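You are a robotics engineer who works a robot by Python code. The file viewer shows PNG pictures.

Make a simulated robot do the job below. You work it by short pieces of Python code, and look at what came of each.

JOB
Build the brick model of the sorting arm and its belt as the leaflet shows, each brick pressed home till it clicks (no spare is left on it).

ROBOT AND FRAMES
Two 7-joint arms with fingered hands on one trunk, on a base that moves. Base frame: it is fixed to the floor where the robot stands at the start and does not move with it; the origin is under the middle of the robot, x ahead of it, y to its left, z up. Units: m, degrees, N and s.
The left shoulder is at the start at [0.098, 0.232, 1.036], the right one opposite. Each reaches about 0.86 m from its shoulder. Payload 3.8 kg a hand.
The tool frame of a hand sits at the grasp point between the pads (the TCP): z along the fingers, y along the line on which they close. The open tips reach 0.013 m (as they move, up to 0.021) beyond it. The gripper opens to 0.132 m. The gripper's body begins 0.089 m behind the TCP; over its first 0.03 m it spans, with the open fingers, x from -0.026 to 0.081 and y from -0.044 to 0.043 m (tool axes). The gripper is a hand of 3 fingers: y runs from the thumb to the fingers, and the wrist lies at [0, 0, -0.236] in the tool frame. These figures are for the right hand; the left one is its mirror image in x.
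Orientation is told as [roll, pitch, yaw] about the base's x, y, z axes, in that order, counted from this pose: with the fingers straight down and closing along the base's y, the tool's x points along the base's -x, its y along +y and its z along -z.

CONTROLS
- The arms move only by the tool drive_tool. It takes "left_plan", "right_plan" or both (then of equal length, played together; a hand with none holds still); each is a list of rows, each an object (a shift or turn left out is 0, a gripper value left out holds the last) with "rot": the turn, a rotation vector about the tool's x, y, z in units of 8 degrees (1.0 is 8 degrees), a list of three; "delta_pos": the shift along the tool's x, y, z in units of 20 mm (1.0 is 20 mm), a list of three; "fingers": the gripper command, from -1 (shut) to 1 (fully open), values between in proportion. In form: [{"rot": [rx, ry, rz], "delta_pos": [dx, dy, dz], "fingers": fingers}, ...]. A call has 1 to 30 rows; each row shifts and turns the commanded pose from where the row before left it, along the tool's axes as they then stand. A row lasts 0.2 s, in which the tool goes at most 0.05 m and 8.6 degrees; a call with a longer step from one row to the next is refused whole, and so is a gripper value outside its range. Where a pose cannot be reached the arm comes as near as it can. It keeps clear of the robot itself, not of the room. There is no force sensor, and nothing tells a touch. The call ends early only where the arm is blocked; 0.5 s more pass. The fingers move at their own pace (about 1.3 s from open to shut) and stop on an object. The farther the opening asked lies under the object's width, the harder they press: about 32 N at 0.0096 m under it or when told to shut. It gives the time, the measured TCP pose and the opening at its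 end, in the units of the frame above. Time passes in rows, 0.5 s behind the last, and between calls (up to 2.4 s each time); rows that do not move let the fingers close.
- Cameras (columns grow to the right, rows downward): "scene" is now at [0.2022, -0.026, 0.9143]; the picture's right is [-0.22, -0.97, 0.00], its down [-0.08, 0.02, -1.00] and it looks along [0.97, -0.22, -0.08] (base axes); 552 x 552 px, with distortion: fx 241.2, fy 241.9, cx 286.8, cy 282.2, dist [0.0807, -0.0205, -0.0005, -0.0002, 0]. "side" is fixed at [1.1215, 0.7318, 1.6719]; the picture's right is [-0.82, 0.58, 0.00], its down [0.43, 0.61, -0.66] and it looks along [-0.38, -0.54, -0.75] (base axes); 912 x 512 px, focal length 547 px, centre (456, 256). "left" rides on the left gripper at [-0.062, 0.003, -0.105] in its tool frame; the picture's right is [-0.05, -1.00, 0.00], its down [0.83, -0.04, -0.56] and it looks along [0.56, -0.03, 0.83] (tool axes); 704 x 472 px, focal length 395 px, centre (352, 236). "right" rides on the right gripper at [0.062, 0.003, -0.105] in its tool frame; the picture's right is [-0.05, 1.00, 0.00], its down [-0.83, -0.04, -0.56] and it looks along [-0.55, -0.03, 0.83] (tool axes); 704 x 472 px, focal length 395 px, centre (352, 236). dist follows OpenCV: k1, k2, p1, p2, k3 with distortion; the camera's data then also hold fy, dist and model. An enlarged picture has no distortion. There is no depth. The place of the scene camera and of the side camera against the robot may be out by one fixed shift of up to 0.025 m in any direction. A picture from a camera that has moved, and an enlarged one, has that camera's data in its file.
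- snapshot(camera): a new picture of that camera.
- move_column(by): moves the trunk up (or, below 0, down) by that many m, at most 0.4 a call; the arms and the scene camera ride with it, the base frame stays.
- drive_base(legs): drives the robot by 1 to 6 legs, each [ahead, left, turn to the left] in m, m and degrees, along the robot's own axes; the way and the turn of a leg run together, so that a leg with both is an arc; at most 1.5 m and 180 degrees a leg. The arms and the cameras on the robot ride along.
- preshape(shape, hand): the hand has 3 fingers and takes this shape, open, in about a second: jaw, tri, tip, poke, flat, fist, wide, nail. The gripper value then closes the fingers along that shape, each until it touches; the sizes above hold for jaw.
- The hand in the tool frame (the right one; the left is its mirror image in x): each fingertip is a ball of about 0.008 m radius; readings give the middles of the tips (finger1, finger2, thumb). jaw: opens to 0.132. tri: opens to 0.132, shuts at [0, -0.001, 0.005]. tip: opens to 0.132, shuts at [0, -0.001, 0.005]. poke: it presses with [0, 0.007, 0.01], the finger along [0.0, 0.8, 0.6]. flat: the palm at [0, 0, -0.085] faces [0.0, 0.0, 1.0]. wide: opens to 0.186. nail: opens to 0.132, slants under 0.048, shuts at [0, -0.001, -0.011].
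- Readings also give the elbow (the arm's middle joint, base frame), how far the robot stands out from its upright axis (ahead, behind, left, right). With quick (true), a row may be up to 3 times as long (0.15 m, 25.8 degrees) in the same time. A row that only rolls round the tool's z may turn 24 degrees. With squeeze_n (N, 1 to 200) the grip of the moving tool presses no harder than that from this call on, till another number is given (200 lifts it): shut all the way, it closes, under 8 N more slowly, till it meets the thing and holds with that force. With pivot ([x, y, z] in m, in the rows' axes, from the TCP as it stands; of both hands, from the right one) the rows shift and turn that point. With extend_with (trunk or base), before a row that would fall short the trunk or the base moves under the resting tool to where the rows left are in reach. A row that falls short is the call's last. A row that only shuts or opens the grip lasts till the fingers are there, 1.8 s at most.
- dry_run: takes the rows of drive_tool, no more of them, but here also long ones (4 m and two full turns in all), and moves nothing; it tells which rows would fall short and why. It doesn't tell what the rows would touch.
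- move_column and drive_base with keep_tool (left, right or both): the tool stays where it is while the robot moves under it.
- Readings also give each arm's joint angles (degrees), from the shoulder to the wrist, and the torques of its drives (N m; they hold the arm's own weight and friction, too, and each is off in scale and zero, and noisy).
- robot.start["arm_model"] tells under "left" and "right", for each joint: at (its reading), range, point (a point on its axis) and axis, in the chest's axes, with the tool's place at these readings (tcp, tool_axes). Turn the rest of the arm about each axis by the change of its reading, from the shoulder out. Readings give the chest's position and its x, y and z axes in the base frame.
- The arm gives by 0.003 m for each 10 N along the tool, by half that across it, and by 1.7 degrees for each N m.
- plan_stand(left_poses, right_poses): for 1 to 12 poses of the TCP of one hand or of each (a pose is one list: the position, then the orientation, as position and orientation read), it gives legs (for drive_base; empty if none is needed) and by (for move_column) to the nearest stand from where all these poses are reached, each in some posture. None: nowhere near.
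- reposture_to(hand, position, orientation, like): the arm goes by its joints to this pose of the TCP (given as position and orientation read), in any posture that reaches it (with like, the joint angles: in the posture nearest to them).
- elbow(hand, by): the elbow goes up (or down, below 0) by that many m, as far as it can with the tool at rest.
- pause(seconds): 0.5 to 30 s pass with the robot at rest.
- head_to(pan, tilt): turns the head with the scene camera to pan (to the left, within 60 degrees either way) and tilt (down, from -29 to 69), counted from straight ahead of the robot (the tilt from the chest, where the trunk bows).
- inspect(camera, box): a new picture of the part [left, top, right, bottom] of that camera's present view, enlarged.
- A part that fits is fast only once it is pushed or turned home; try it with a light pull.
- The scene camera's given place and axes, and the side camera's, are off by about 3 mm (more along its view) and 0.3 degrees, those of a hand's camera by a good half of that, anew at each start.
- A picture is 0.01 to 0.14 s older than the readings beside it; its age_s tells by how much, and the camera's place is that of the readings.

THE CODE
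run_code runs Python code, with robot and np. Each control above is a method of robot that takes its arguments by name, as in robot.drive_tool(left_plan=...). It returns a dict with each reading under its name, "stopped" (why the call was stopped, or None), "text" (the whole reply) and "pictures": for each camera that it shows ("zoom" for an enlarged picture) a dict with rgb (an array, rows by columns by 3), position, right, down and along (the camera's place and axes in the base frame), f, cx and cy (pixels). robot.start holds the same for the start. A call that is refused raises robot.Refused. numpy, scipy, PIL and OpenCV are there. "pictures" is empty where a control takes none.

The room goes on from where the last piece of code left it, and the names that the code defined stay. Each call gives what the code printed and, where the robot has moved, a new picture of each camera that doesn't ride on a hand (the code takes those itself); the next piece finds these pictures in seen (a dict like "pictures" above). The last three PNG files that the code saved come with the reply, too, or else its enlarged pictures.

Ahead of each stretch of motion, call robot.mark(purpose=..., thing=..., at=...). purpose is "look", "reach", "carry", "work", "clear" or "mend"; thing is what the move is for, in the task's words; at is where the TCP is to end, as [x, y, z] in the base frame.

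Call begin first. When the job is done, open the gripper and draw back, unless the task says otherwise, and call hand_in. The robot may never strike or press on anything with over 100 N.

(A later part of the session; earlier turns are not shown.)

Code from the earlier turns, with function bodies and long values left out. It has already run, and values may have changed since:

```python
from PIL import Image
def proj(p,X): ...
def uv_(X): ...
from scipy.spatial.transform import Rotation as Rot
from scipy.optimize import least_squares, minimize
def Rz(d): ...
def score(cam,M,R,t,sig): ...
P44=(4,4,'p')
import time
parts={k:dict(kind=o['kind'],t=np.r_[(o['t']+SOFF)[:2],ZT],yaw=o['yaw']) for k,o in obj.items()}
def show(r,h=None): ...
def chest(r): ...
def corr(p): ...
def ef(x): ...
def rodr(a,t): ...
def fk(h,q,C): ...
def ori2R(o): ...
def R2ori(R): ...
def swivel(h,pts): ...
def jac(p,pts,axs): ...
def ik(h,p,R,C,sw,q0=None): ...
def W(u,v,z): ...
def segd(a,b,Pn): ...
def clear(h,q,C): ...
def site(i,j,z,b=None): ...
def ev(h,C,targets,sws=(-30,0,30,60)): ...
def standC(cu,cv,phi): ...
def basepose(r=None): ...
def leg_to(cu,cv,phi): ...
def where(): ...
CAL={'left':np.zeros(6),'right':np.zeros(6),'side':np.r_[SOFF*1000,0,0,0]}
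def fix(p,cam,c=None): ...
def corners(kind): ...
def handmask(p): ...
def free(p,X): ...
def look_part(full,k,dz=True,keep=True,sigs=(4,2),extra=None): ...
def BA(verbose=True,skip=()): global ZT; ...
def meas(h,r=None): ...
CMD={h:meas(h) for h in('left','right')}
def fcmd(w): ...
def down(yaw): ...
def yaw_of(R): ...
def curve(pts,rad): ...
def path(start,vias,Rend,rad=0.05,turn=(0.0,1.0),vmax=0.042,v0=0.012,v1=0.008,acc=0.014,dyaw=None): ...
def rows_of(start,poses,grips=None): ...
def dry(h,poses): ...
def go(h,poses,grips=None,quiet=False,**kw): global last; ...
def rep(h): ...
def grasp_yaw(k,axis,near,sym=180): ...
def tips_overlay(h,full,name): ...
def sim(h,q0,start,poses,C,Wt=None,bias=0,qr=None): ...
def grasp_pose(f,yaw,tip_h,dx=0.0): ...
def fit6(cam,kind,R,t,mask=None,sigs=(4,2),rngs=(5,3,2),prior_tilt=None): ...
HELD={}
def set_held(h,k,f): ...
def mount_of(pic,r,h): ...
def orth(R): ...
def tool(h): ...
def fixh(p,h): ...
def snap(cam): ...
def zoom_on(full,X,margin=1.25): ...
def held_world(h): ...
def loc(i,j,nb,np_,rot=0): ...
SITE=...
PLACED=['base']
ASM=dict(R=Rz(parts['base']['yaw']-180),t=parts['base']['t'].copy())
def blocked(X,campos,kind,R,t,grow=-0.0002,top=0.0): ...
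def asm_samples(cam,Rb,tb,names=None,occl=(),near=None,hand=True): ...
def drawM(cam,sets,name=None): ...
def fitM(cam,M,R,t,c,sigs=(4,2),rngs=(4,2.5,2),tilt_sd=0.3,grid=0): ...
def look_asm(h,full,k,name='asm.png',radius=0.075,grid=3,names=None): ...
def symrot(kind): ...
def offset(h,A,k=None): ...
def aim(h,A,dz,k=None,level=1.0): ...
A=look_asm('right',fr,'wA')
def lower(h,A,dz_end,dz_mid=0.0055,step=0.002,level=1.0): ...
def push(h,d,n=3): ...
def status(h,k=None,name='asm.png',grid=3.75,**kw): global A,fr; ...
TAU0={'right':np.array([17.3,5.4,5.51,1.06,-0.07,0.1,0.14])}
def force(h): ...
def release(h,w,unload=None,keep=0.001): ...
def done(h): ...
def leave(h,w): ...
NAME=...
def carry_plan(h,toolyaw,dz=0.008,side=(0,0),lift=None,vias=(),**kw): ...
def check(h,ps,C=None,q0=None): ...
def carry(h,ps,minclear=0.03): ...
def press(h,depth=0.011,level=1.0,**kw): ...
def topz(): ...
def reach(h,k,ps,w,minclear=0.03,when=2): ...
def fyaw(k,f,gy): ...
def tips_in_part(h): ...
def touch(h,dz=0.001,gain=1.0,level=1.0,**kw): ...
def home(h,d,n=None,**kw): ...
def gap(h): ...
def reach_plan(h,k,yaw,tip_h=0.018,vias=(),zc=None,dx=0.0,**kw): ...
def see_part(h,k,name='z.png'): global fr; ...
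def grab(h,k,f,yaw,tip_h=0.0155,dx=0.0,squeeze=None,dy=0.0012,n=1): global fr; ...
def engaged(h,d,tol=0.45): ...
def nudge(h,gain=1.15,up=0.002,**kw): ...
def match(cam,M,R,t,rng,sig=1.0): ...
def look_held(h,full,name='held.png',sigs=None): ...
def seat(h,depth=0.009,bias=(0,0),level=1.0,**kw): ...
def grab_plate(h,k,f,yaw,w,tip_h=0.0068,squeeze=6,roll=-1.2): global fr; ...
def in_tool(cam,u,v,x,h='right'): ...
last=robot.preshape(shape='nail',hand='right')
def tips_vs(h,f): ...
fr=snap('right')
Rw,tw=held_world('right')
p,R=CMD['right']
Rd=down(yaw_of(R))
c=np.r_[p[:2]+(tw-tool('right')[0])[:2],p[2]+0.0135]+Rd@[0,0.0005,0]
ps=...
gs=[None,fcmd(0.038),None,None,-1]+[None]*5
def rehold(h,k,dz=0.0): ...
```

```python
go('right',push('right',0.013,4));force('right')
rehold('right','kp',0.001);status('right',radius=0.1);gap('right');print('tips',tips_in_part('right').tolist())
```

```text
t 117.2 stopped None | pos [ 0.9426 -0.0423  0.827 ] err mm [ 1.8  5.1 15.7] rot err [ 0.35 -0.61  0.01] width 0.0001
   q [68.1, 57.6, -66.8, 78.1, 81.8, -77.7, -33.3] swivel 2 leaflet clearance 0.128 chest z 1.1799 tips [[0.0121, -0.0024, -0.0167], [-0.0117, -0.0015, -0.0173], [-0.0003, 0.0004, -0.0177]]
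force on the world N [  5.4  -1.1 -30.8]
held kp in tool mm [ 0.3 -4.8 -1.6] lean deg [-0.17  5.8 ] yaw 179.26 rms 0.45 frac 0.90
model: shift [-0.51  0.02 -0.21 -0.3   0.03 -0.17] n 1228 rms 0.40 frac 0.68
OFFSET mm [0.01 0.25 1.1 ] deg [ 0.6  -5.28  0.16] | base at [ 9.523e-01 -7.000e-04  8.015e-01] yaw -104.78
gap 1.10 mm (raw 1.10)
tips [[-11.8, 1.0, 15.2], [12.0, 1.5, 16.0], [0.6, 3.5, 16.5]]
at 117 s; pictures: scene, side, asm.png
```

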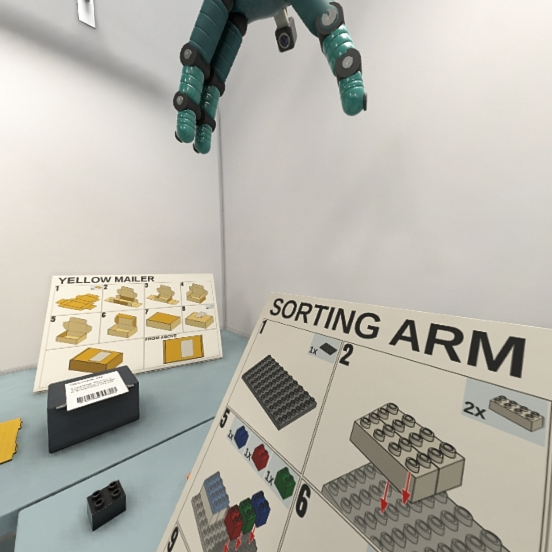

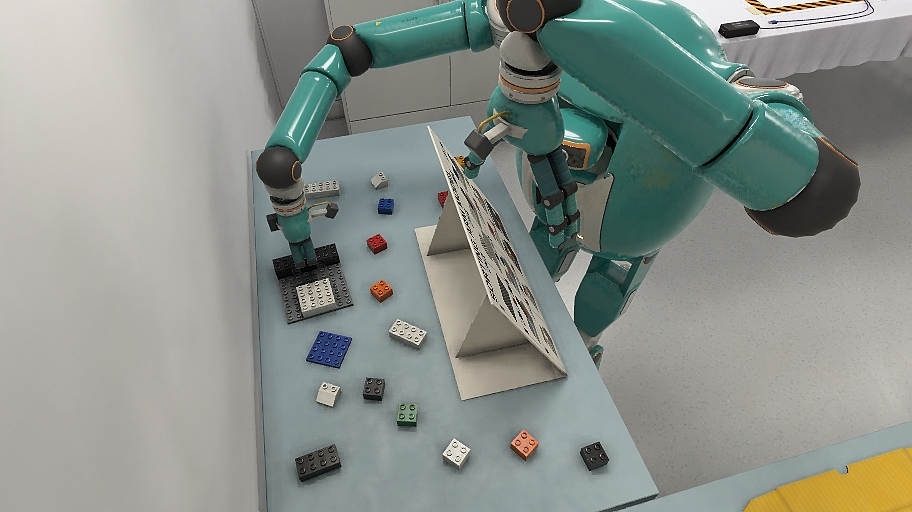

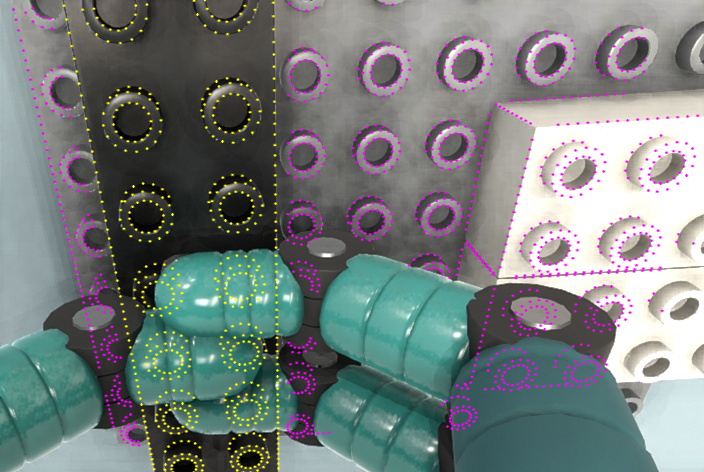

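```python
p,R=CMD['right'];ei=ASM['R'][:,0];ej=ASM['R'][:,1]
c=p+[0,0,0.0265]+0.007*ei
ps=[(p+[0,0,0.009],R),(p+[0,0,0.018],R),(p+[0,0,0.0265]+0.002*ei,R),(c,R)]+[(c-[0,0,z],R) for z in(0.005,0.010,0.015,0.020,0.025)]
robot.mark(purpose='work',thing=NAME['kp'],at=list(map(float,c-[0,0,0.01])))
go('right',ps);force('right')
rehold('right','kp',0.0);status('right',radius=0.1);gap('right');print('tips',tips_in_part('right').tolist())
```

```text
t 119.4 stopped None | pos [ 0.941  -0.0517  0.8257] err mm [ 2.   2.4 12.9] rot err [ 0.74 -0.72  0.11] width 0.0001
   q [67.2, 58.6, -66.0, 78.6, 81.8, -77.7, -34.0] swivel 1 leaflet clearance 0.131 chest z 1.181 tips [[0.0124, -0.003, -0.0172], [-0.0115, -0.0036, -0.017], [-0.0003, 0.0004, -0.0177]]
force on the world N [  2.3  -0.7 -26.1]
held kp in tool mm [ 0.9  2.6 -0.6] lean deg [-0.11 -0.87] yaw 179.34 rms 0.45 frac 0.81
model: shift [ 1.05  0.35 -0.33 -0.23  0.12 -0.08] n 1199 rms 0.40 frac 0.75
OFFSET mm [-0.19  0.24 -0.04] deg [0.63 1.55 0.06] | base at [ 0.9522 -0.0022  0.8015] yaw -104.70
gap -0.06 mm (raw -0.04)
tips [[-11.6, -5.2, 16.7], [12.3, -6.1, 16.5], [1.1, -1.9, 17.2]]
at 119 s; pictures: scene, side, asm.png
```

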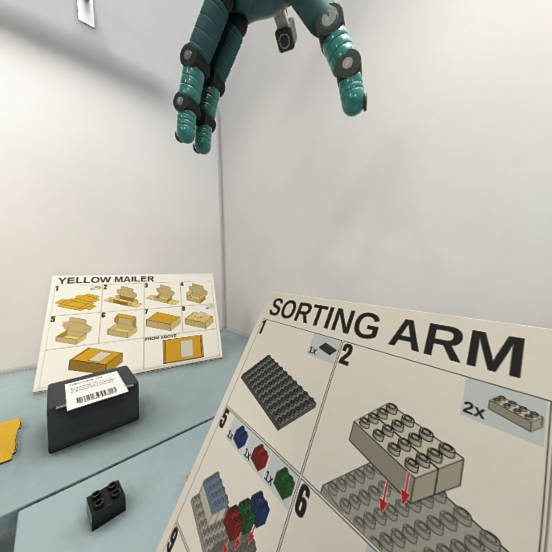

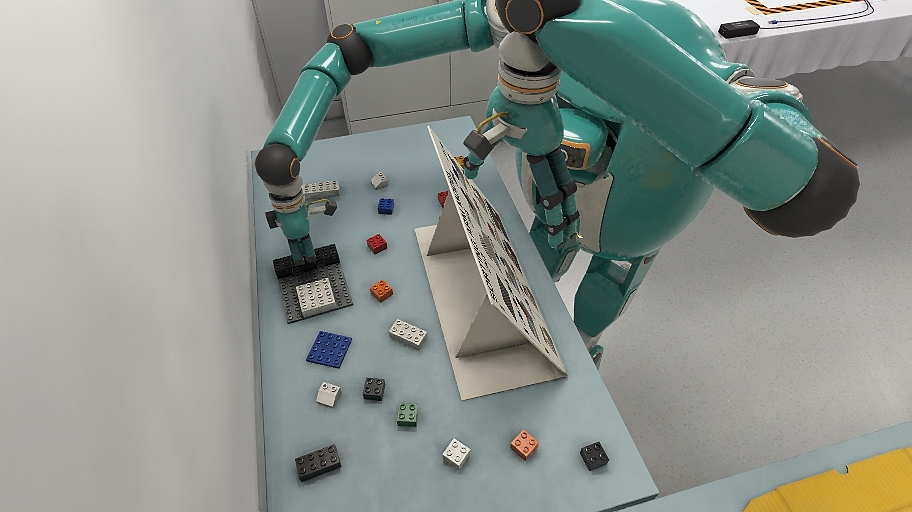

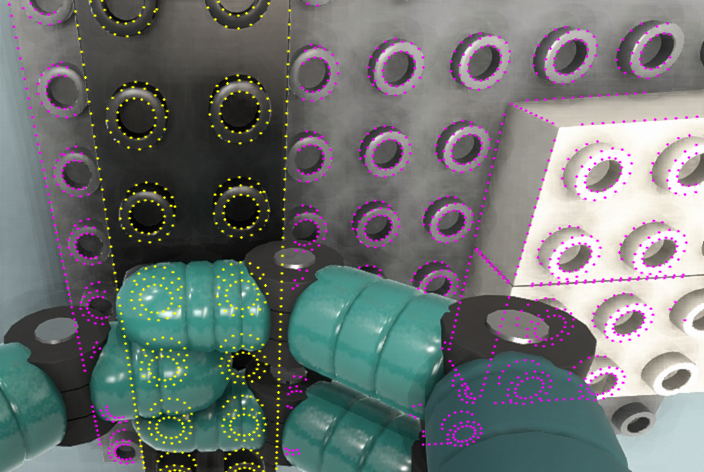

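```python
p,R=CMD['right'];top=p+[0,0,0.085]
ps=[(p+[0,0,0.008],R),(p+[0,0,0.017],R)];ps+=path(ps[-1],[top],R,v0=0.01)
robot.mark(purpose='clear',thing=NAME['kp'],at=list(map(float,top)))
gs=[None]*len(ps);gs[3]=fcmd(0.07)
go('right',ps,gs);HELD.pop('right');PLACED.append('kp')
def audit(cam,names=None,save='audit.png',ref=None,full=None):
    """fit each placed part on its own and compare with its seat"""
    full=full or snap(cam);Rb,tb=ASM['R'],ASM['t'];hand=cam!='side'
    M,_=asm_samples(full,Rb,tb,None,hand=hand);z=zoom_on(full,M[:,:3]@Rb.T+tb,1.05)
    M,own=asm_samples(z,Rb,tb,None,hand=hand);R,t,x,rms,fr_=fitM(z,M,Rb,tb,np.zeros(3),sigs=(1.5,),grid=4.5,rngs=(3,2))
    M,own=asm_samples(z,R,t,ref or ['base'],hand=hand);R,t,x,rms,fr_=fitM(z,M,R,t,np.zeros(3),sigs=(),rngs=(2,1.5))
    print('base',t.round(4),'yaw %.2f rms %.2f frac %.2f'%(np.degrees(np.arctan2(R[1,0],R[0,0])),rms,fr_))
    for k in names or PLACED[1:]:
        M,_=asm_samples(z,R,t,[k],hand=hand)
        if len(M)<25: print(k,'hidden');continue
        c=SITE[k][1]
        def P_(x):
            R2=R@Rot.from_rotvec(np.radians([x[1],x[2],0])).as_matrix();return R2,t+R@c-R2@c+R[:,2]*x[0]*1e-3
        zs=np.arange(-1,4.6,0.25);x=np.array([zs[np.argmax([score(z,M,*P_([a,0,0]),1.2) for a in zs])],0,0.])
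        for r in(2.5,1.5):
            q,n,w=match(z,M,*P_(x),r)
            s=least_squares(lambda x:np.r_[w*((proj(z,M[:,:3]@P_(x)[0].T+P_(x)[1])-q)*n).sum(1),x[1:]*0.3],x,loss='cauchy',f_scale=0.6);x=s.x
        print('  %-6s height %.2f mm, lean %.2f %.2f deg, n %d, frac %.2f'%(k,*x,len(M),(w>0).mean()))
    M,own=asm_samples(z,R,t,None,hand=hand)
    if save: Image.fromarray(np.vstack([z['rgb'],drawM(z,[(M,R,t)])])).resize((int(z['rgb'].shape[1]*1.4),int(z['rgb'].shape[0]*2.8)),Image.LANCZOS).save(save)
    return R,t,z
time.sleep(1);_=audit('right')
```

```text
t 121.8 stopped None | pos [ 0.9387 -0.0547  0.8961] err mm [-0.3 -0.6 -1.7] rot err [ 0.19 -0.05  0.11] width 0.0705
   q [71.8, 62.9, -62.8, 83.3, 85.3, -85.5, -32.6] swivel -0 leaflet clearance 0.144 chest z 1.1796 tips [[0.0115, 0.0437, 0.0044], [-0.012, 0.044, 0.0041], [-0.0003, -0.0445, 0.0029]]
base [ 0.9522 -0.0017  0.8018] yaw -104.67 rms 0.20 frac 0.93
  wA     height 0.16 mm, lean -0.16 0.15 deg, n 337, frac 0.70
  wB     height 0.30 mm, lean -0.65 0.13 deg, n 486, frac 0.88
k3 hidden
k2 hidden
k1 hidden
  kp     height 0.25 mm, lean 0.06 0.41 deg, n 687, frac 0.83
at 122 s; pictures: scene, side, audit.png
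```

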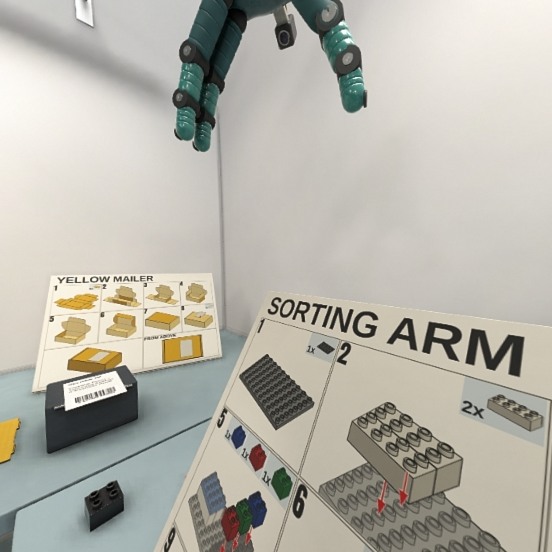

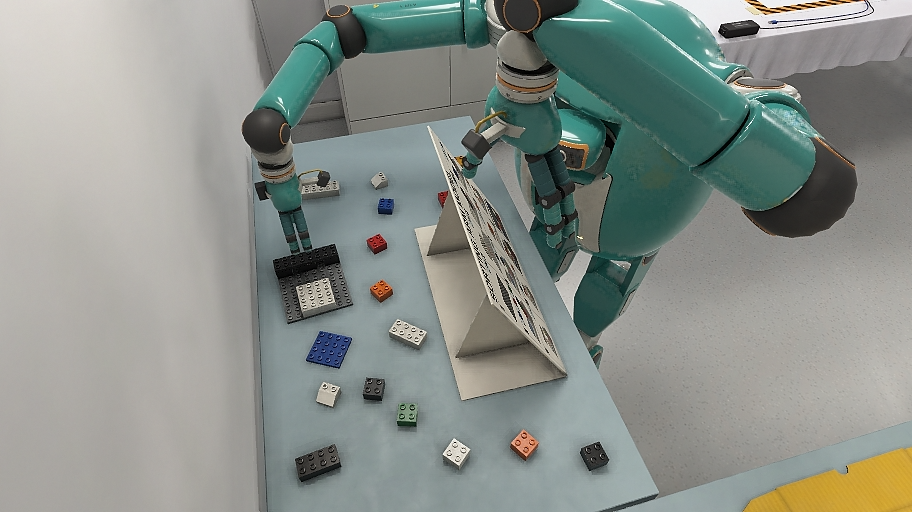

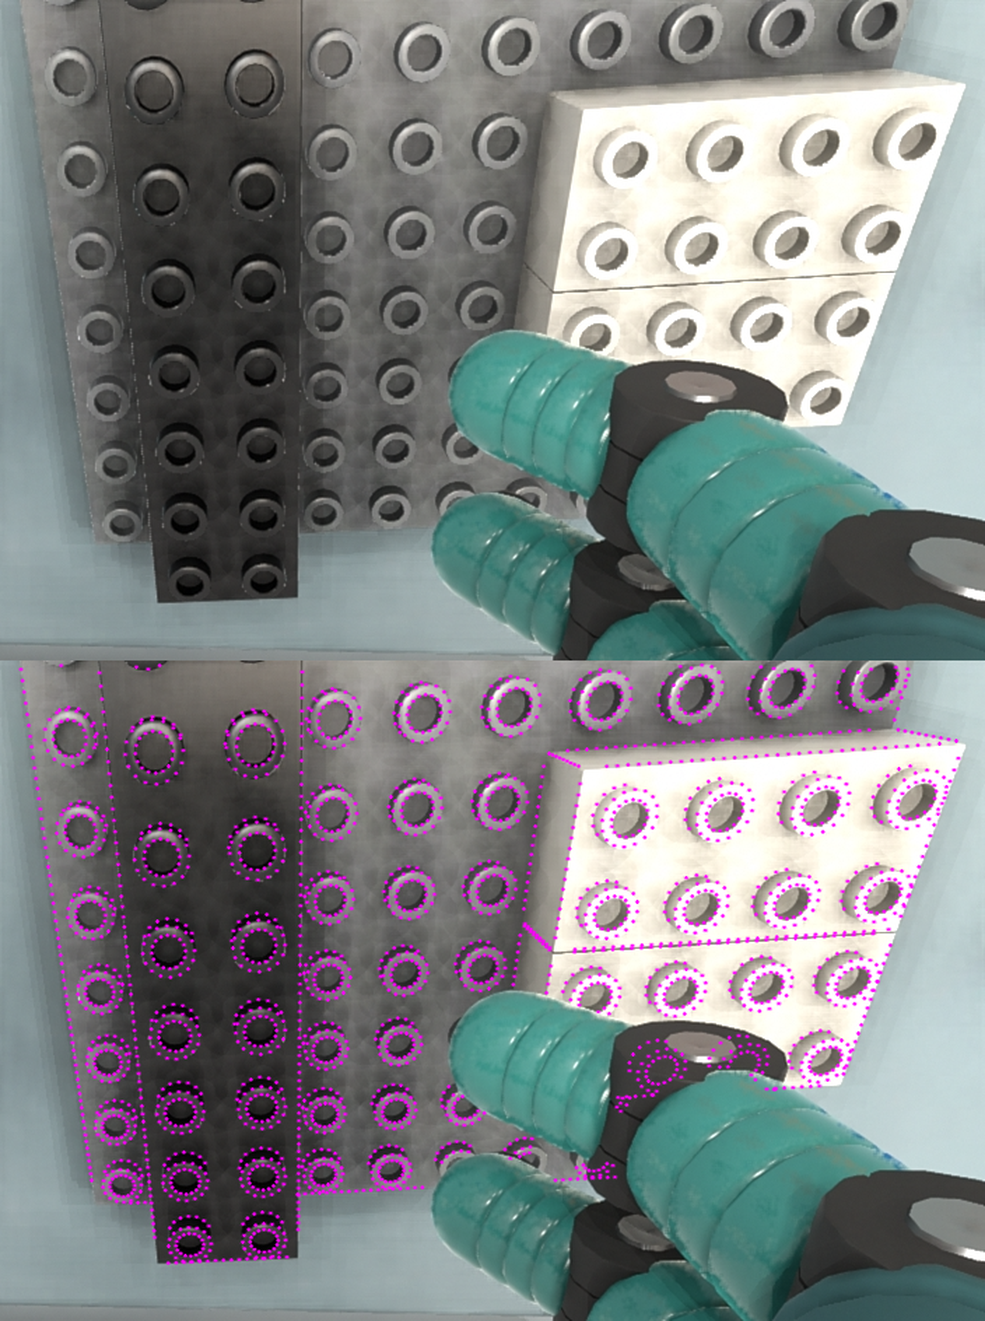

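```python
_=audit('side')
```

```text
base [9.535e-01 2.000e-04 8.001e-01] yaw -104.69 rms 0.18 frac 0.97
  wA     height -0.02 mm, lean -0.15 -0.10 deg, n 441, frac 0.99
  wB     height 0.17 mm, lean -0.59 -0.07 deg, n 436, frac 0.99
  k3     height 0.86 mm, lean 0.03 -1.55 deg, n 59, frac 0.95
  k2     height 0.92 mm, lean -0.83 -1.59 deg, n 50, frac 0.94
  k1     height 0.78 mm, lean -0.18 -1.36 deg, n 52, frac 0.94
  kp     height 0.26 mm, lean 0.00 0.80 deg, n 838, frac 0.91
at 122 s; pictures: audit.png
```

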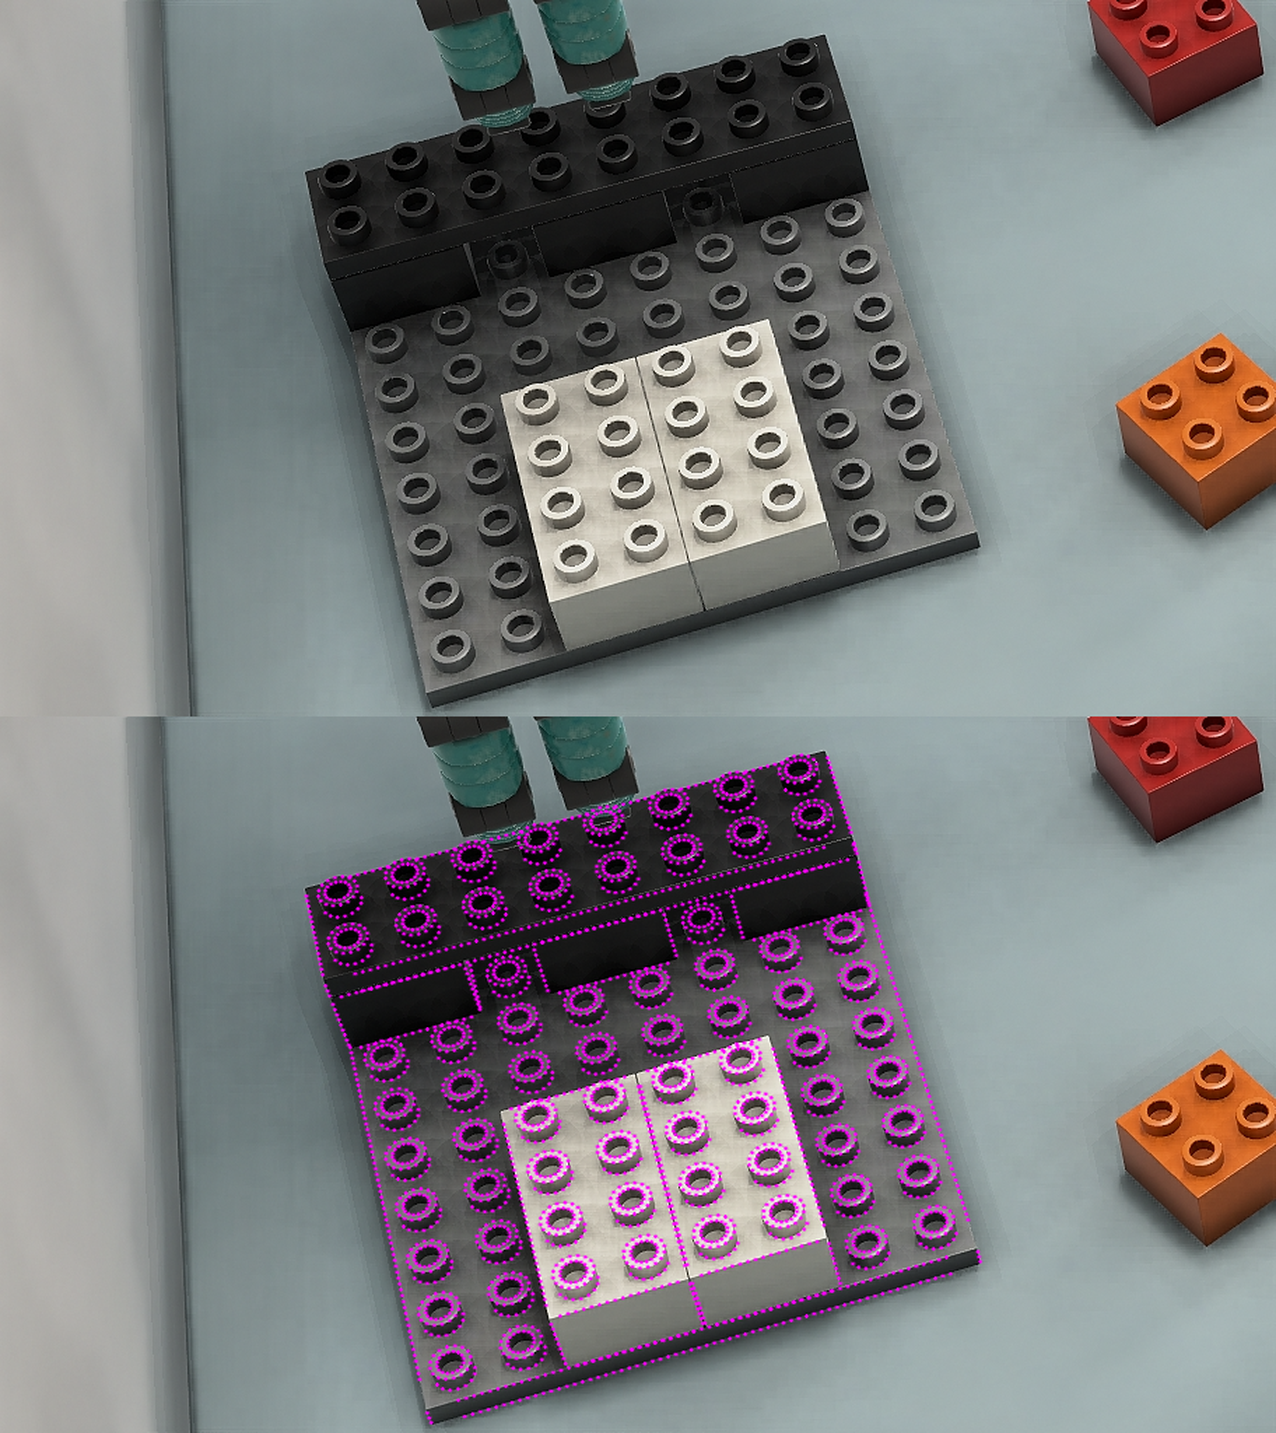

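```python
def rebase(phi,cu=0.292,cv=0.311):
    p,hd=basepose();dR=Rz(phi-20-hd);c=W(cu,cv,0);Cc=chest(last)
    return (dR@Cc[0],c+dR@(Cc[1]-p)),{h:(c+dR@(CMD[h][0]-p),dR@CMD[h][1]) for h in CMD}
def simseq(h,C,start,q,stops,zc=0.885,verbose=True):
    cur=start;res=[]
    for nm,p,yaw,z in stops:
        zz=max(z,p[2]+0.02)
        ps=path(cur,[np.r_[cur[0][:2],max(zz,cur[0][2]+1e-4)],np.r_[p[:2],zz],p],down(yaw),rad=0.028,turn=(0.1,0.85),dyaw=(yaw-yaw_of(cur[1])+180)%360-180)
        qs=sim(h,q,cur,ps,C);q=qs[-1];cl=[clear(h,x,C) for x in qs];err=np.linalg.norm(fk(h,q,C)[0]-p)
        res.append(min(cl))
        if verbose: print('%-8s clr %.0f swivel %.0f err %.0f'%(nm,min(cl)*1000,swivel(h,fk(h,q,C)[2]),err*1000),q.round(0))
        cur=ps[-1]
    return q,cur,min(res)
def S_(k,dz=0.02): return ASM['t']+ASM['R']@SITE[k][1]+[0,0,dz]
def Pk(k,dz=0.02): return parts[k]['t']+[0,0,dz]
stopsL=[('bp',Pk('bp',0.005),131,0.9),('>',S_('bp',0.0),166,0.87),('blue',Pk('blue'),140,.885),('>',S_('blue'),166,.89),('green',Pk('green'),143,.9),('>',S_('green'),166,.905),('red',Pk('red'),150,.9),('>',S_('red'),166,.905),
 ('k4',Pk('k4'),139,.9),('>',S_('k4'),166,.91),('wC',Pk('wC'),117,.915),('>',S_('wC'),76,.92),('o1',Pk('o1'),98,.915),('>',S_('o1'),76,.925),('s2',Pk('s2'),36,.92),('>',S_('s2'),76,.925),('w22',Pk('w22'),110,.92),('>',S_('w22'),76,.925)]
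for phi,cv,sw in((-25,0.311,35),(-30,0.29,35)):
    Cn,cm=rebase(phi,0.292,cv);print('phi',phi,'left hand at',uv_(cm['left'][0]),yaw_of(cm['left'][1]),'right',uv_(cm['right'][0]))
    q0=np.array(last['left_joint angles']);p_,R_,pts,_=fk('left',q0,Cn);q,e,ds=ik('left',p_,R_,Cn,sw,q0);print('elbow by',(fk('left',q,Cn)[2][3]-pts[3]).round(3),q.round(0),e,ds)
    b=Pk('bp',0.1);ps=path(cm['left'],[np.r_[b[:2],1.12],b],down(131),rad=0.15,dyaw=131-yaw_of(cm['left'][1]));qs=sim('left',q,cm['left'],ps,Cn);print(len(ps),min(clear('left',x,Cn) for x in qs))
    simseq('left',Cn,ps[-1],qs[-1],stopsL)
```

```text
phi -25 left hand at [0.729 0.249 1.22 ] -45.0 right [ 0.632 -0.195  0.898]
elbow by [-0.069  0.045  0.12 ] [ 145.   58. -109.   91.  -45.   89.  -38.] 4.050869550001961e-12 -3.4674485505092893e-12
24 0.1308538951059512
bp       clr 117 swivel 60 err 1 [ 107.   65. -144.   87.  -54.   36.  101.]
>        clr 121 swivel 64 err 1 [ 111.   49. -145.   81.  -42.   39.  140.]
blue     clr 51 swivel 66 err 1 [ 120.   18. -137.   88.  -46.   34.  153.]
>        clr 56 swivel 60 err 1 [ 104.   35. -136.   50.  -35.   57.  135.]
green    clr 56 swivel 45 err 1 [ 111.  103. -147.  109.  -84.   41.  114.]
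>        clr 59 swivel 45 err 1 [ 104.   44. -122.   69.  -57.   55.  152.]
red      clr 74 swivel 50 err 1 [ 111.   42. -129.  101.  -74.   40.  171.]
>        clr 74 swivel 47 err 1 [ 108.   46. -125.   82.  -61.   50.  162.]
k4       clr 92 swivel 48 err 1 [ 106.   90. -140.  103.  -77.   40.  114.]
>        clr 96 swivel 46 err 1 [ 107.   45. -123.   70.  -55.   56.  152.]
wC       clr 48 swivel 47 err 1 [ 110.   82. -141.  123.  -98.   39.  128.]
>        clr 50 swivel 44 err 1 [ 104.   59. -123.   83.  -64.   52.   62.]
o1       clr 82 swivel 49 err 1 [ 111.   62. -135.  112.  -85.   38.  114.]
>        clr 83 swivel 43 err 1 [ 106.   58. -123.   82.  -63.   54.   62.]
s2       clr 104 swivel 46 err 1 [  94.   82. -125.   84.  -66.   48.   -1.]
>        clr 111 swivel 43 err 1 [ 106.   63. -124.   86.  -65.   53.   61.]
w22      clr 53 swivel 36 err 1 [ 111.  124. -146.  111.  -92.   49.   68.]
>        clr 51 swivel 37 err 1 [ 105.   61. -116.   83.  -67.   59.   64.]
phi -30 left hand at [0.722 0.19  1.22 ] -50.0 right [ 0.587 -0.244  0.898]
elbow by [-0.065  0.051  0.12 ] [ 145.   58. -109.   91.  -45.   89.  -38.] 3.685781929012985e-12 -3.666400516522117e-12
24 0.1291973514687581
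bp       clr 115 swivel 57 err 1 [ 105.   76. -144.   92.  -61.   36.  103.]
>        clr 121 swivel 60 err 1 [ 111.   61. -144.   88.  -52.   38.  145.]
blue     clr 56 swivel 62 err 1 [ 119.   28. -137.   98.  -58.   31.  164.]
>        clr 61 swivel 56 err 1 [ 105.   48. -134.   63.  -44.   53.  140.]
green    clr 48 swivel 40 err 1 [ 111.  116. -147.  109.  -88.   46.  109.]
>        clr 51 swivel 43 err 1 [ 103.   56. -121.   79.  -63.   54.  156.]
red      clr 74 swivel 61 err 1 [ 118.   45. -143.  108.  -71.   28.  172.]
>        clr 74 swivel 56 err 1 [ 114.   52. -138.   91.  -56.   41.  161.]
k4       clr 90 swivel 47 err 1 [ 110.  100. -147.  105.  -79.   40.  111.]
>        clr 91 swivel 47 err 1 [ 108.   55. -127.   80.  -58.   53.  154.]
wC       clr 46 swivel 45 err 1 [ 112.   94. -147.  126. -102.   40.  125.]
>        clr 48 swivel 45 err 1 [ 106.   69. -129.   90.  -66.   48.   62.]
o1       clr 83 swivel 49 err 1 [ 111.   72. -140.  118.  -91.   37.  116.]
>        clr 84 swivel 45 err 1 [ 109.   68. -129.   90.  -64.   51.   63.]
s2       clr 111 swivel 49 err 1 [  97.   90. -133.   87.  -64.   44.   -5.]
>        clr 117 swivel 44 err 1 [ 109.   73. -130.   93.  -66.   50.   61.]
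w22      clr 51 swivel 21 err 1 [ 119.  143. -145.  109.  -98.   61.   60.]
>        clr 51 swivel 40 err 1 [ 108.   70. -124.   91.  -67.   55.   64.]
at 122 s; pictures: none, as the robot has not moved
```

```python
robot.mark(purpose='reach',thing=NAME['bp'],at=list(map(float,Pk('bp',0.022))))
lg=leg_to(0.292,0.311,-25);print(lg)
last=robot.drive_base(legs=[lg]);print(last['stopped']);where()
last=robot.elbow(hand='left',by=0.12);print(last['stopped'])
last=robot.preshape(shape='nail',hand='left')
for h in CMD: CMD[h]=meas(h)
rep('left');rep('right');print(uv_(CMD['left'][0]),uv_(CMD['right'][0]),last['left_orientation'])
gy=grasp_yaw('bp',0,131,90);b=Pk('bp',0.024)
ps=path(CMD['left'],[np.r_[b[:2],1.08],b],down(gy),rad=0.2,turn=(0,0.88),dyaw=gy-yaw_of(CMD['left'][1]),v1=0.005,acc=0.01);check('left',ps)
```

```text
[-0.0002, 0.0002, -52.3]
None
stand u,v,phi [0.293 0.314] -24.4
None
t 127.2 stopped None | pos [ 0.7727 -0.009   1.2208] err mm [0. 0. 0.] rot err [0. 0. 0.] width 0.1319
   q [141.8, 58.2, -106.0, 90.7, -46.3, 90.0, -37.3] swivel 33 leaflet clearance 0.132 chest z 1.182 tips [[-0.0124, 0.074, 0.0052], [0.0122, 0.0739, 0.0053], [0.0002, -0.0751, 0.0035]]
t 127.2 stopped None | pos [ 0.5337 -0.3983  0.8953] err mm [0. 0. 0.] rot err [0. 0. 0.] width 0.0705
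   q [71.5, 62.5, -63.0, 82.8, 85.3, -85.3, -32.8] swivel -0 leaflet clearance 0.352 chest z 1.182 tips [[0.0115, 0.0437, 0.0044], [-0.012, 0.044, 0.0041], [-0.0003, -0.0445, 0.0029]]
[0.729 0.256 1.221] [ 0.638 -0.192  0.895] [-0.1, -0.2, -44.4]
26 rows; min clearance 0.127; swivel [32. 31. 32. 33. 35. 39. 45. 53. 59. 60.] end q [ 109.   64. -145.   88.  -52.   37.  100.]
every row is in reach
at 127 s; pictures: scene, side
```

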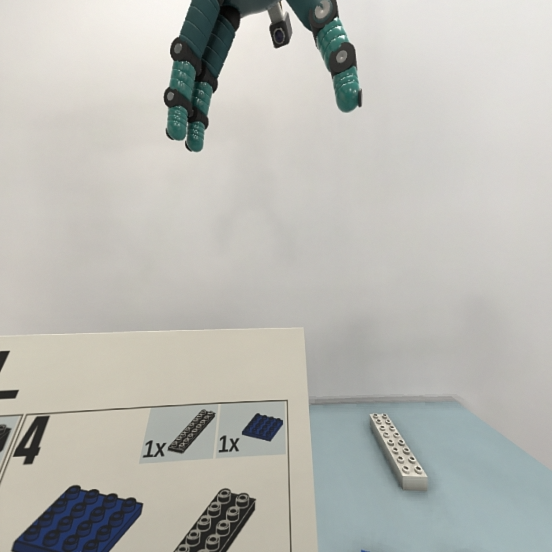

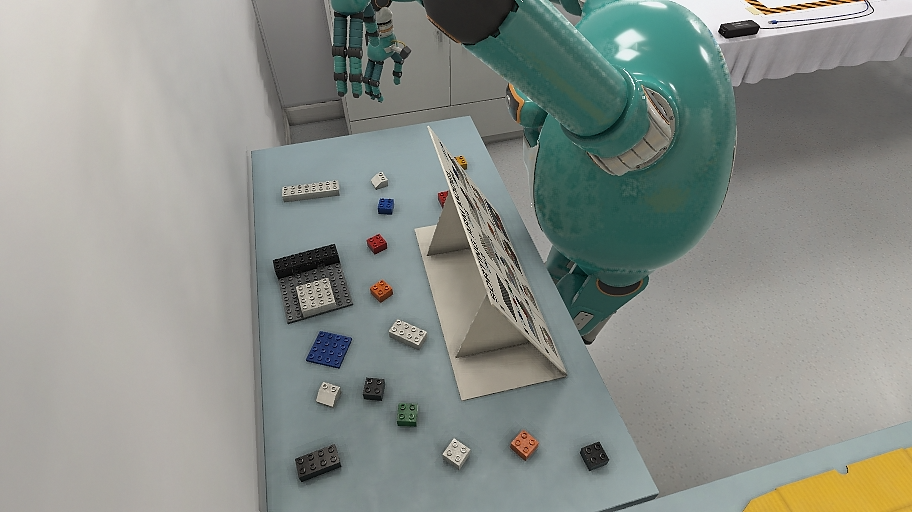

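```python
f=reach('left','bp',ps,0.033,when=3);TAU0['left']=np.array(last['left_joint torques']);tips_vs('left',f)
Image.fromarray(fr['rgb']).save('l.png');tips_overlay('left',fr,'tips.png')
```

```text
26 rows; min clearance 0.127; swivel [32. 31. 32. 33. 35. 39. 45. 53. 59. 60.] end q [ 109.   64. -145.   88.  -52.   37.  100.]
every row is in reach
t 132.8 stopped None | pos [0.9963 0.1586 0.8246] err mm [-0.2 -0.5 -0.2] rot err [0.09 0.21 0.05] width 0.0324
   q [98.1, 72.7, -123.7, 88.6, -69.9, 48.2, 108.7] swivel 43 leaflet clearance 0.103 chest z 1.1801 tips [[-0.0112, 0.0242, -0.0111], [0.0118, 0.0239, -0.0112], [0.0006, -0.0251, -0.0125]]
seen bp [-0.7  0.2  0.8] yaw -0.19 rms 0.28 frac 0.98 in tool [-1.   0.6 22.7]
tips against part [[10.0, 23.6, 33.8], [-13.0, 23.2, 33.9], [-1.6, -25.8, 35.1]]
at 133 s; pictures: scene, side, z.png, l.png, tips.png
```

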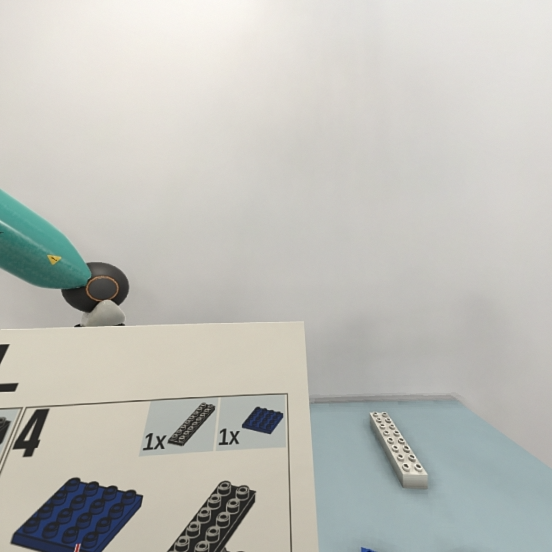

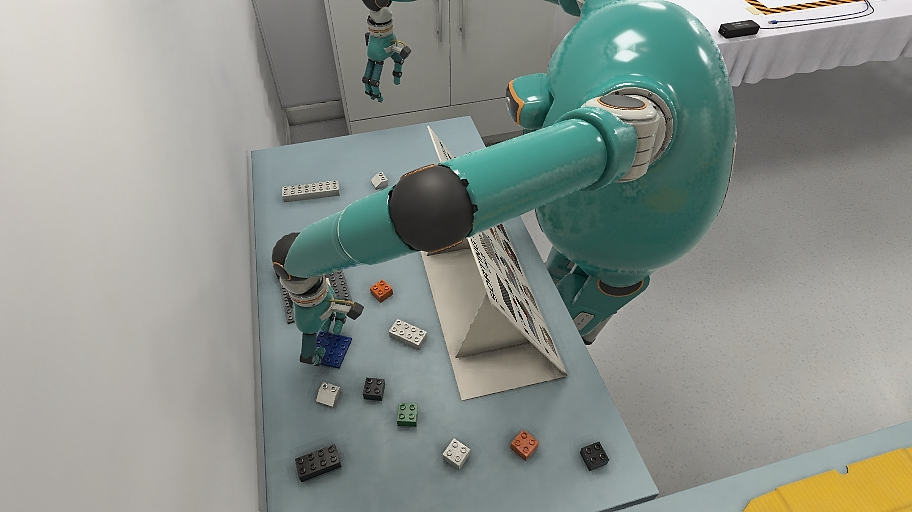

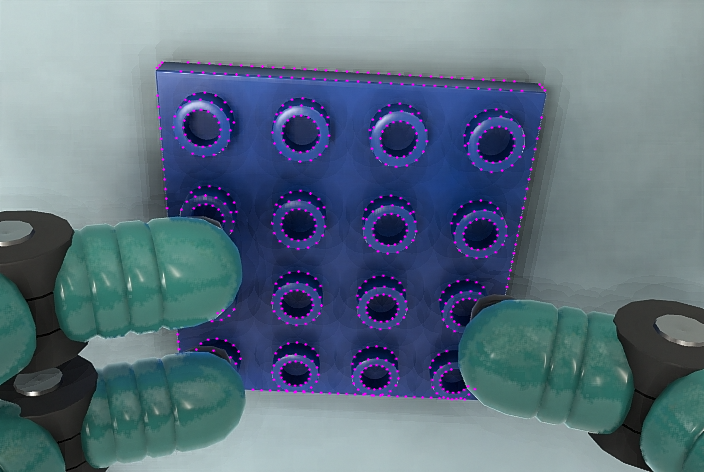

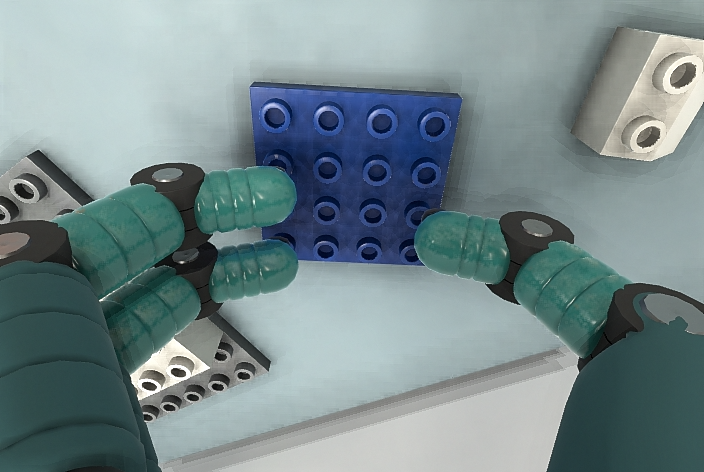

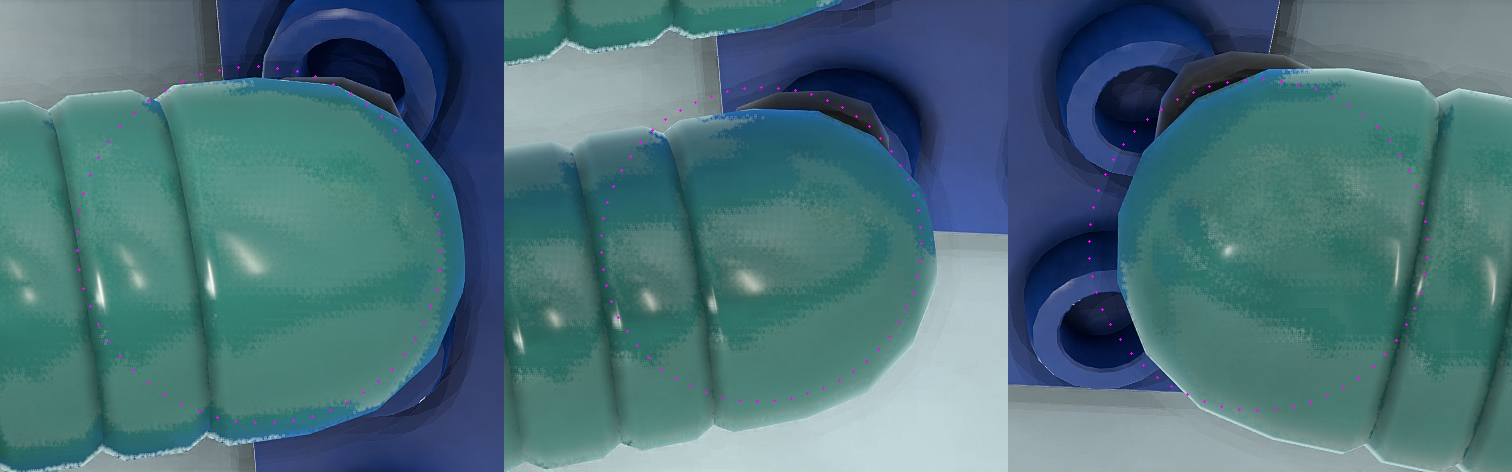

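```python
CAL['left'][0]-=1.05
f=see_part('left','bp',None)
p,R=tool('left');Rd=down(fyaw('bp',f,gy));Rg=Rd@Rot.from_euler('x',-1.3,degrees=True).as_matrix()
pg=f['t']+[0,0,0.0172-0.0117]+Rd@[-0.0002,0.0018,0]
pc=CMD['left'][0]+pg-p;Rc=orth(Rg@R.T@CMD['left'][1])
ps=[(pc+[0,0,0.012],Rc),(pc+[0,0,0.012],Rc),(pc+[0,0,0.006],Rc),(pc+[0,0,0.002],Rc),(pc,Rc)]
robot.mark(purpose='reach',thing=NAME['bp'],at=list(map(float,pg)))
go('left',ps,[None,fcmd(0.020),None,None,None])
f=see_part('left','bp');tips_vs('left',f);force('left')
def closeup(h,name='rt.png',w=0.04):
    p_,R_=tool(h);z=zoom_on(fr,p_+np.array([[0.022,w,0.0],[-0.022,-w,0.0],[0.022,-w,-0.022],[-0.022,w,-0.022]])@R_.T,1.0)
    Image.fromarray(z['rgb']).resize((1056,708),Image.LANCZOS).save(name)
closeup('left',w=0.03)
```

```text
seen bp [-1.4 -0.6  0.8] yaw -0.19 rms 0.29 frac 0.98 in tool [-1.   1.6 22.7]
t 134.6 stopped None | pos [0.9931 0.1567 0.8064] err mm [ 0.1 -1.1 -1.3] rot err [ 0.26 -0.18  0.28] width 0.0193
   q [95.7, 71.7, -123.2, 87.9, -69.8, 45.8, 108.4] swivel 44 leaflet clearance 0.096 chest z 1.1801 tips [[-0.0121, 0.0182, -0.0109], [0.0117, 0.0179, -0.0107], [0.0002, -0.0193, -0.0123]]
seen bp [-1.7 -1.3 -0.7] yaw -0.15 rms 0.34 frac 0.94 in tool [ 0.1 -2.1  5.3]
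tips against part [[12.2, 20.1, 16.5], [-11.6, 19.7, 16.4], [0.0, -17.4, 17.4]]
force on the world N [-1.3  1.1  2.6]
at 135 s; pictures: scene, side, z.png, rt.png
```

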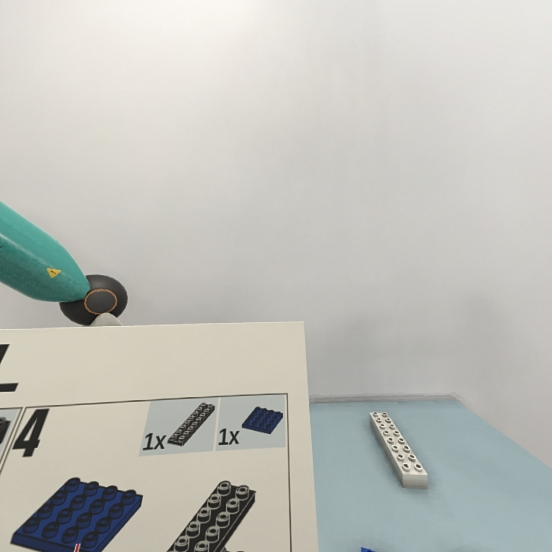

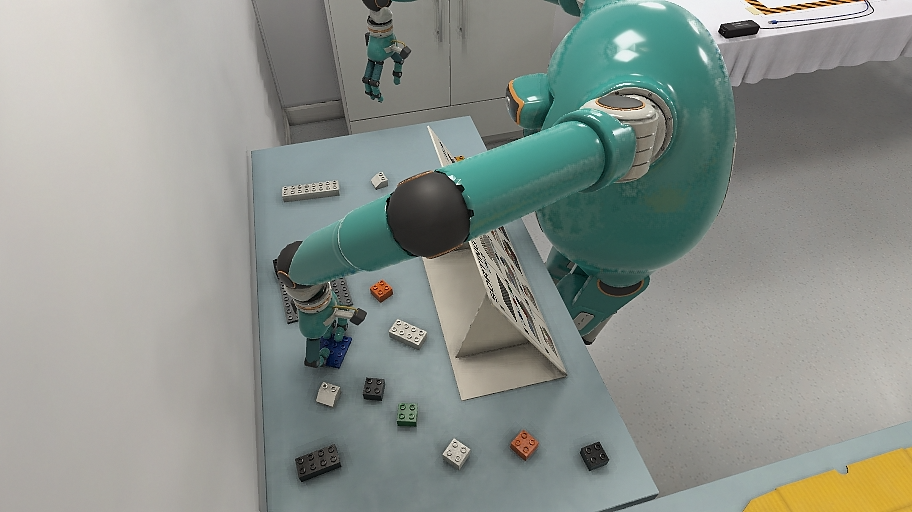

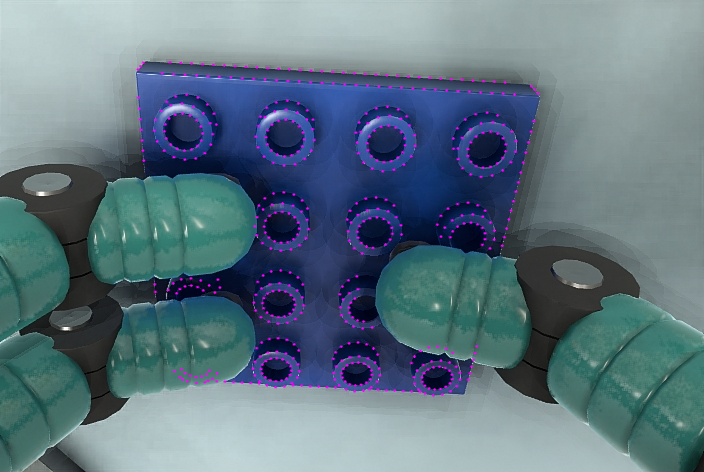

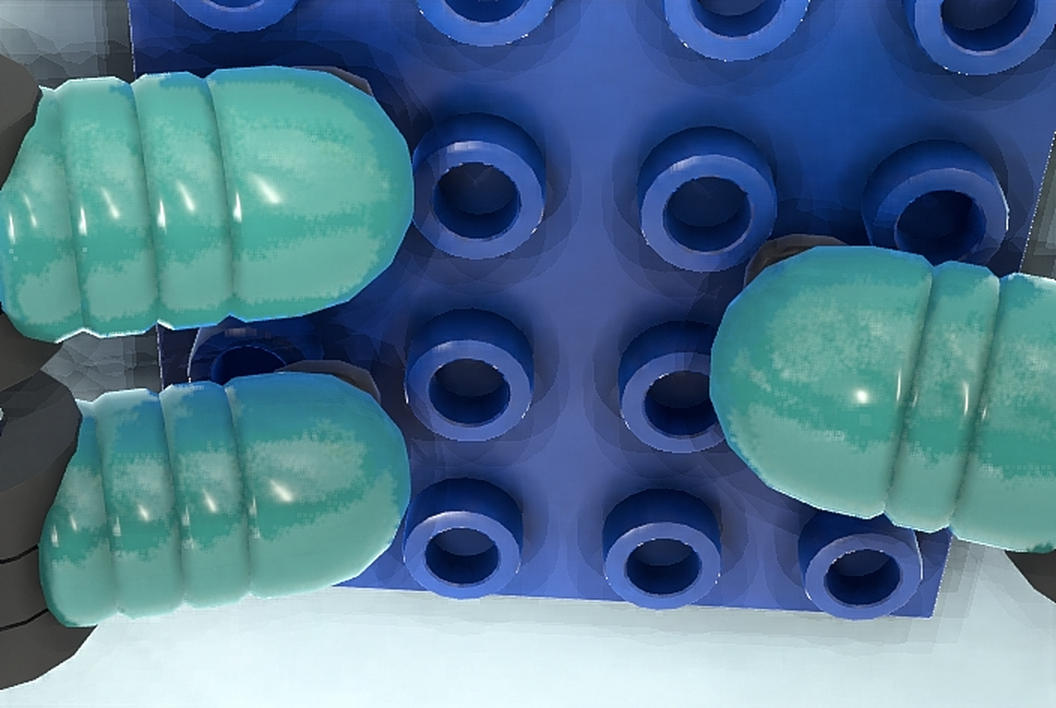

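```python
p,R=CMD['left'];go('left',[(p-[0,0,0.0004],R),(p-[0,0,0.0004],R)],[None,-1],squeeze_n=6)
p_,R_=tool('left');HELD['left']=dict(k='bp',kind=P44,R=R_.T@Rz(f['yaw']),t=np.array([0.0001,-0.002,0.005]))
fr=snap('left');look_held('left',fr);print('tips',tips_in_part('left').tolist(),held_world('left')[1]);force('left');closeup('left',w=0.03)
```

```text
t 135.7 stopped None | pos [0.994  0.158  0.8069] err mm [ 1.   0.2 -0.4] rot err [ 0.26 -0.18  0.28] width 0.0115
   q [95.6, 71.8, -123.2, 87.8, -69.8, 45.7, 108.2] swivel 44 leaflet clearance 0.096 chest z 1.1801 tips [[-0.012, 0.0159, -0.0106], [0.012, 0.0163, -0.0107], [0.0002, -0.0108, -0.0127]]
held bp in tool mm [ 0.6 -0.7  4.8] lean deg [-0.04  0.89] yaw -179.83 rms 0.34 frac 0.89
tips [[12.6, 16.4, 15.6], [-11.4, 16.7, 15.7], [0.4, -10.4, 17.3]] [0.9947254  0.15889008 0.80162202]
force on the world N [-1.4  1.3  2.5]
at 136 s; pictures: scene, side, held.png, rt.png
```

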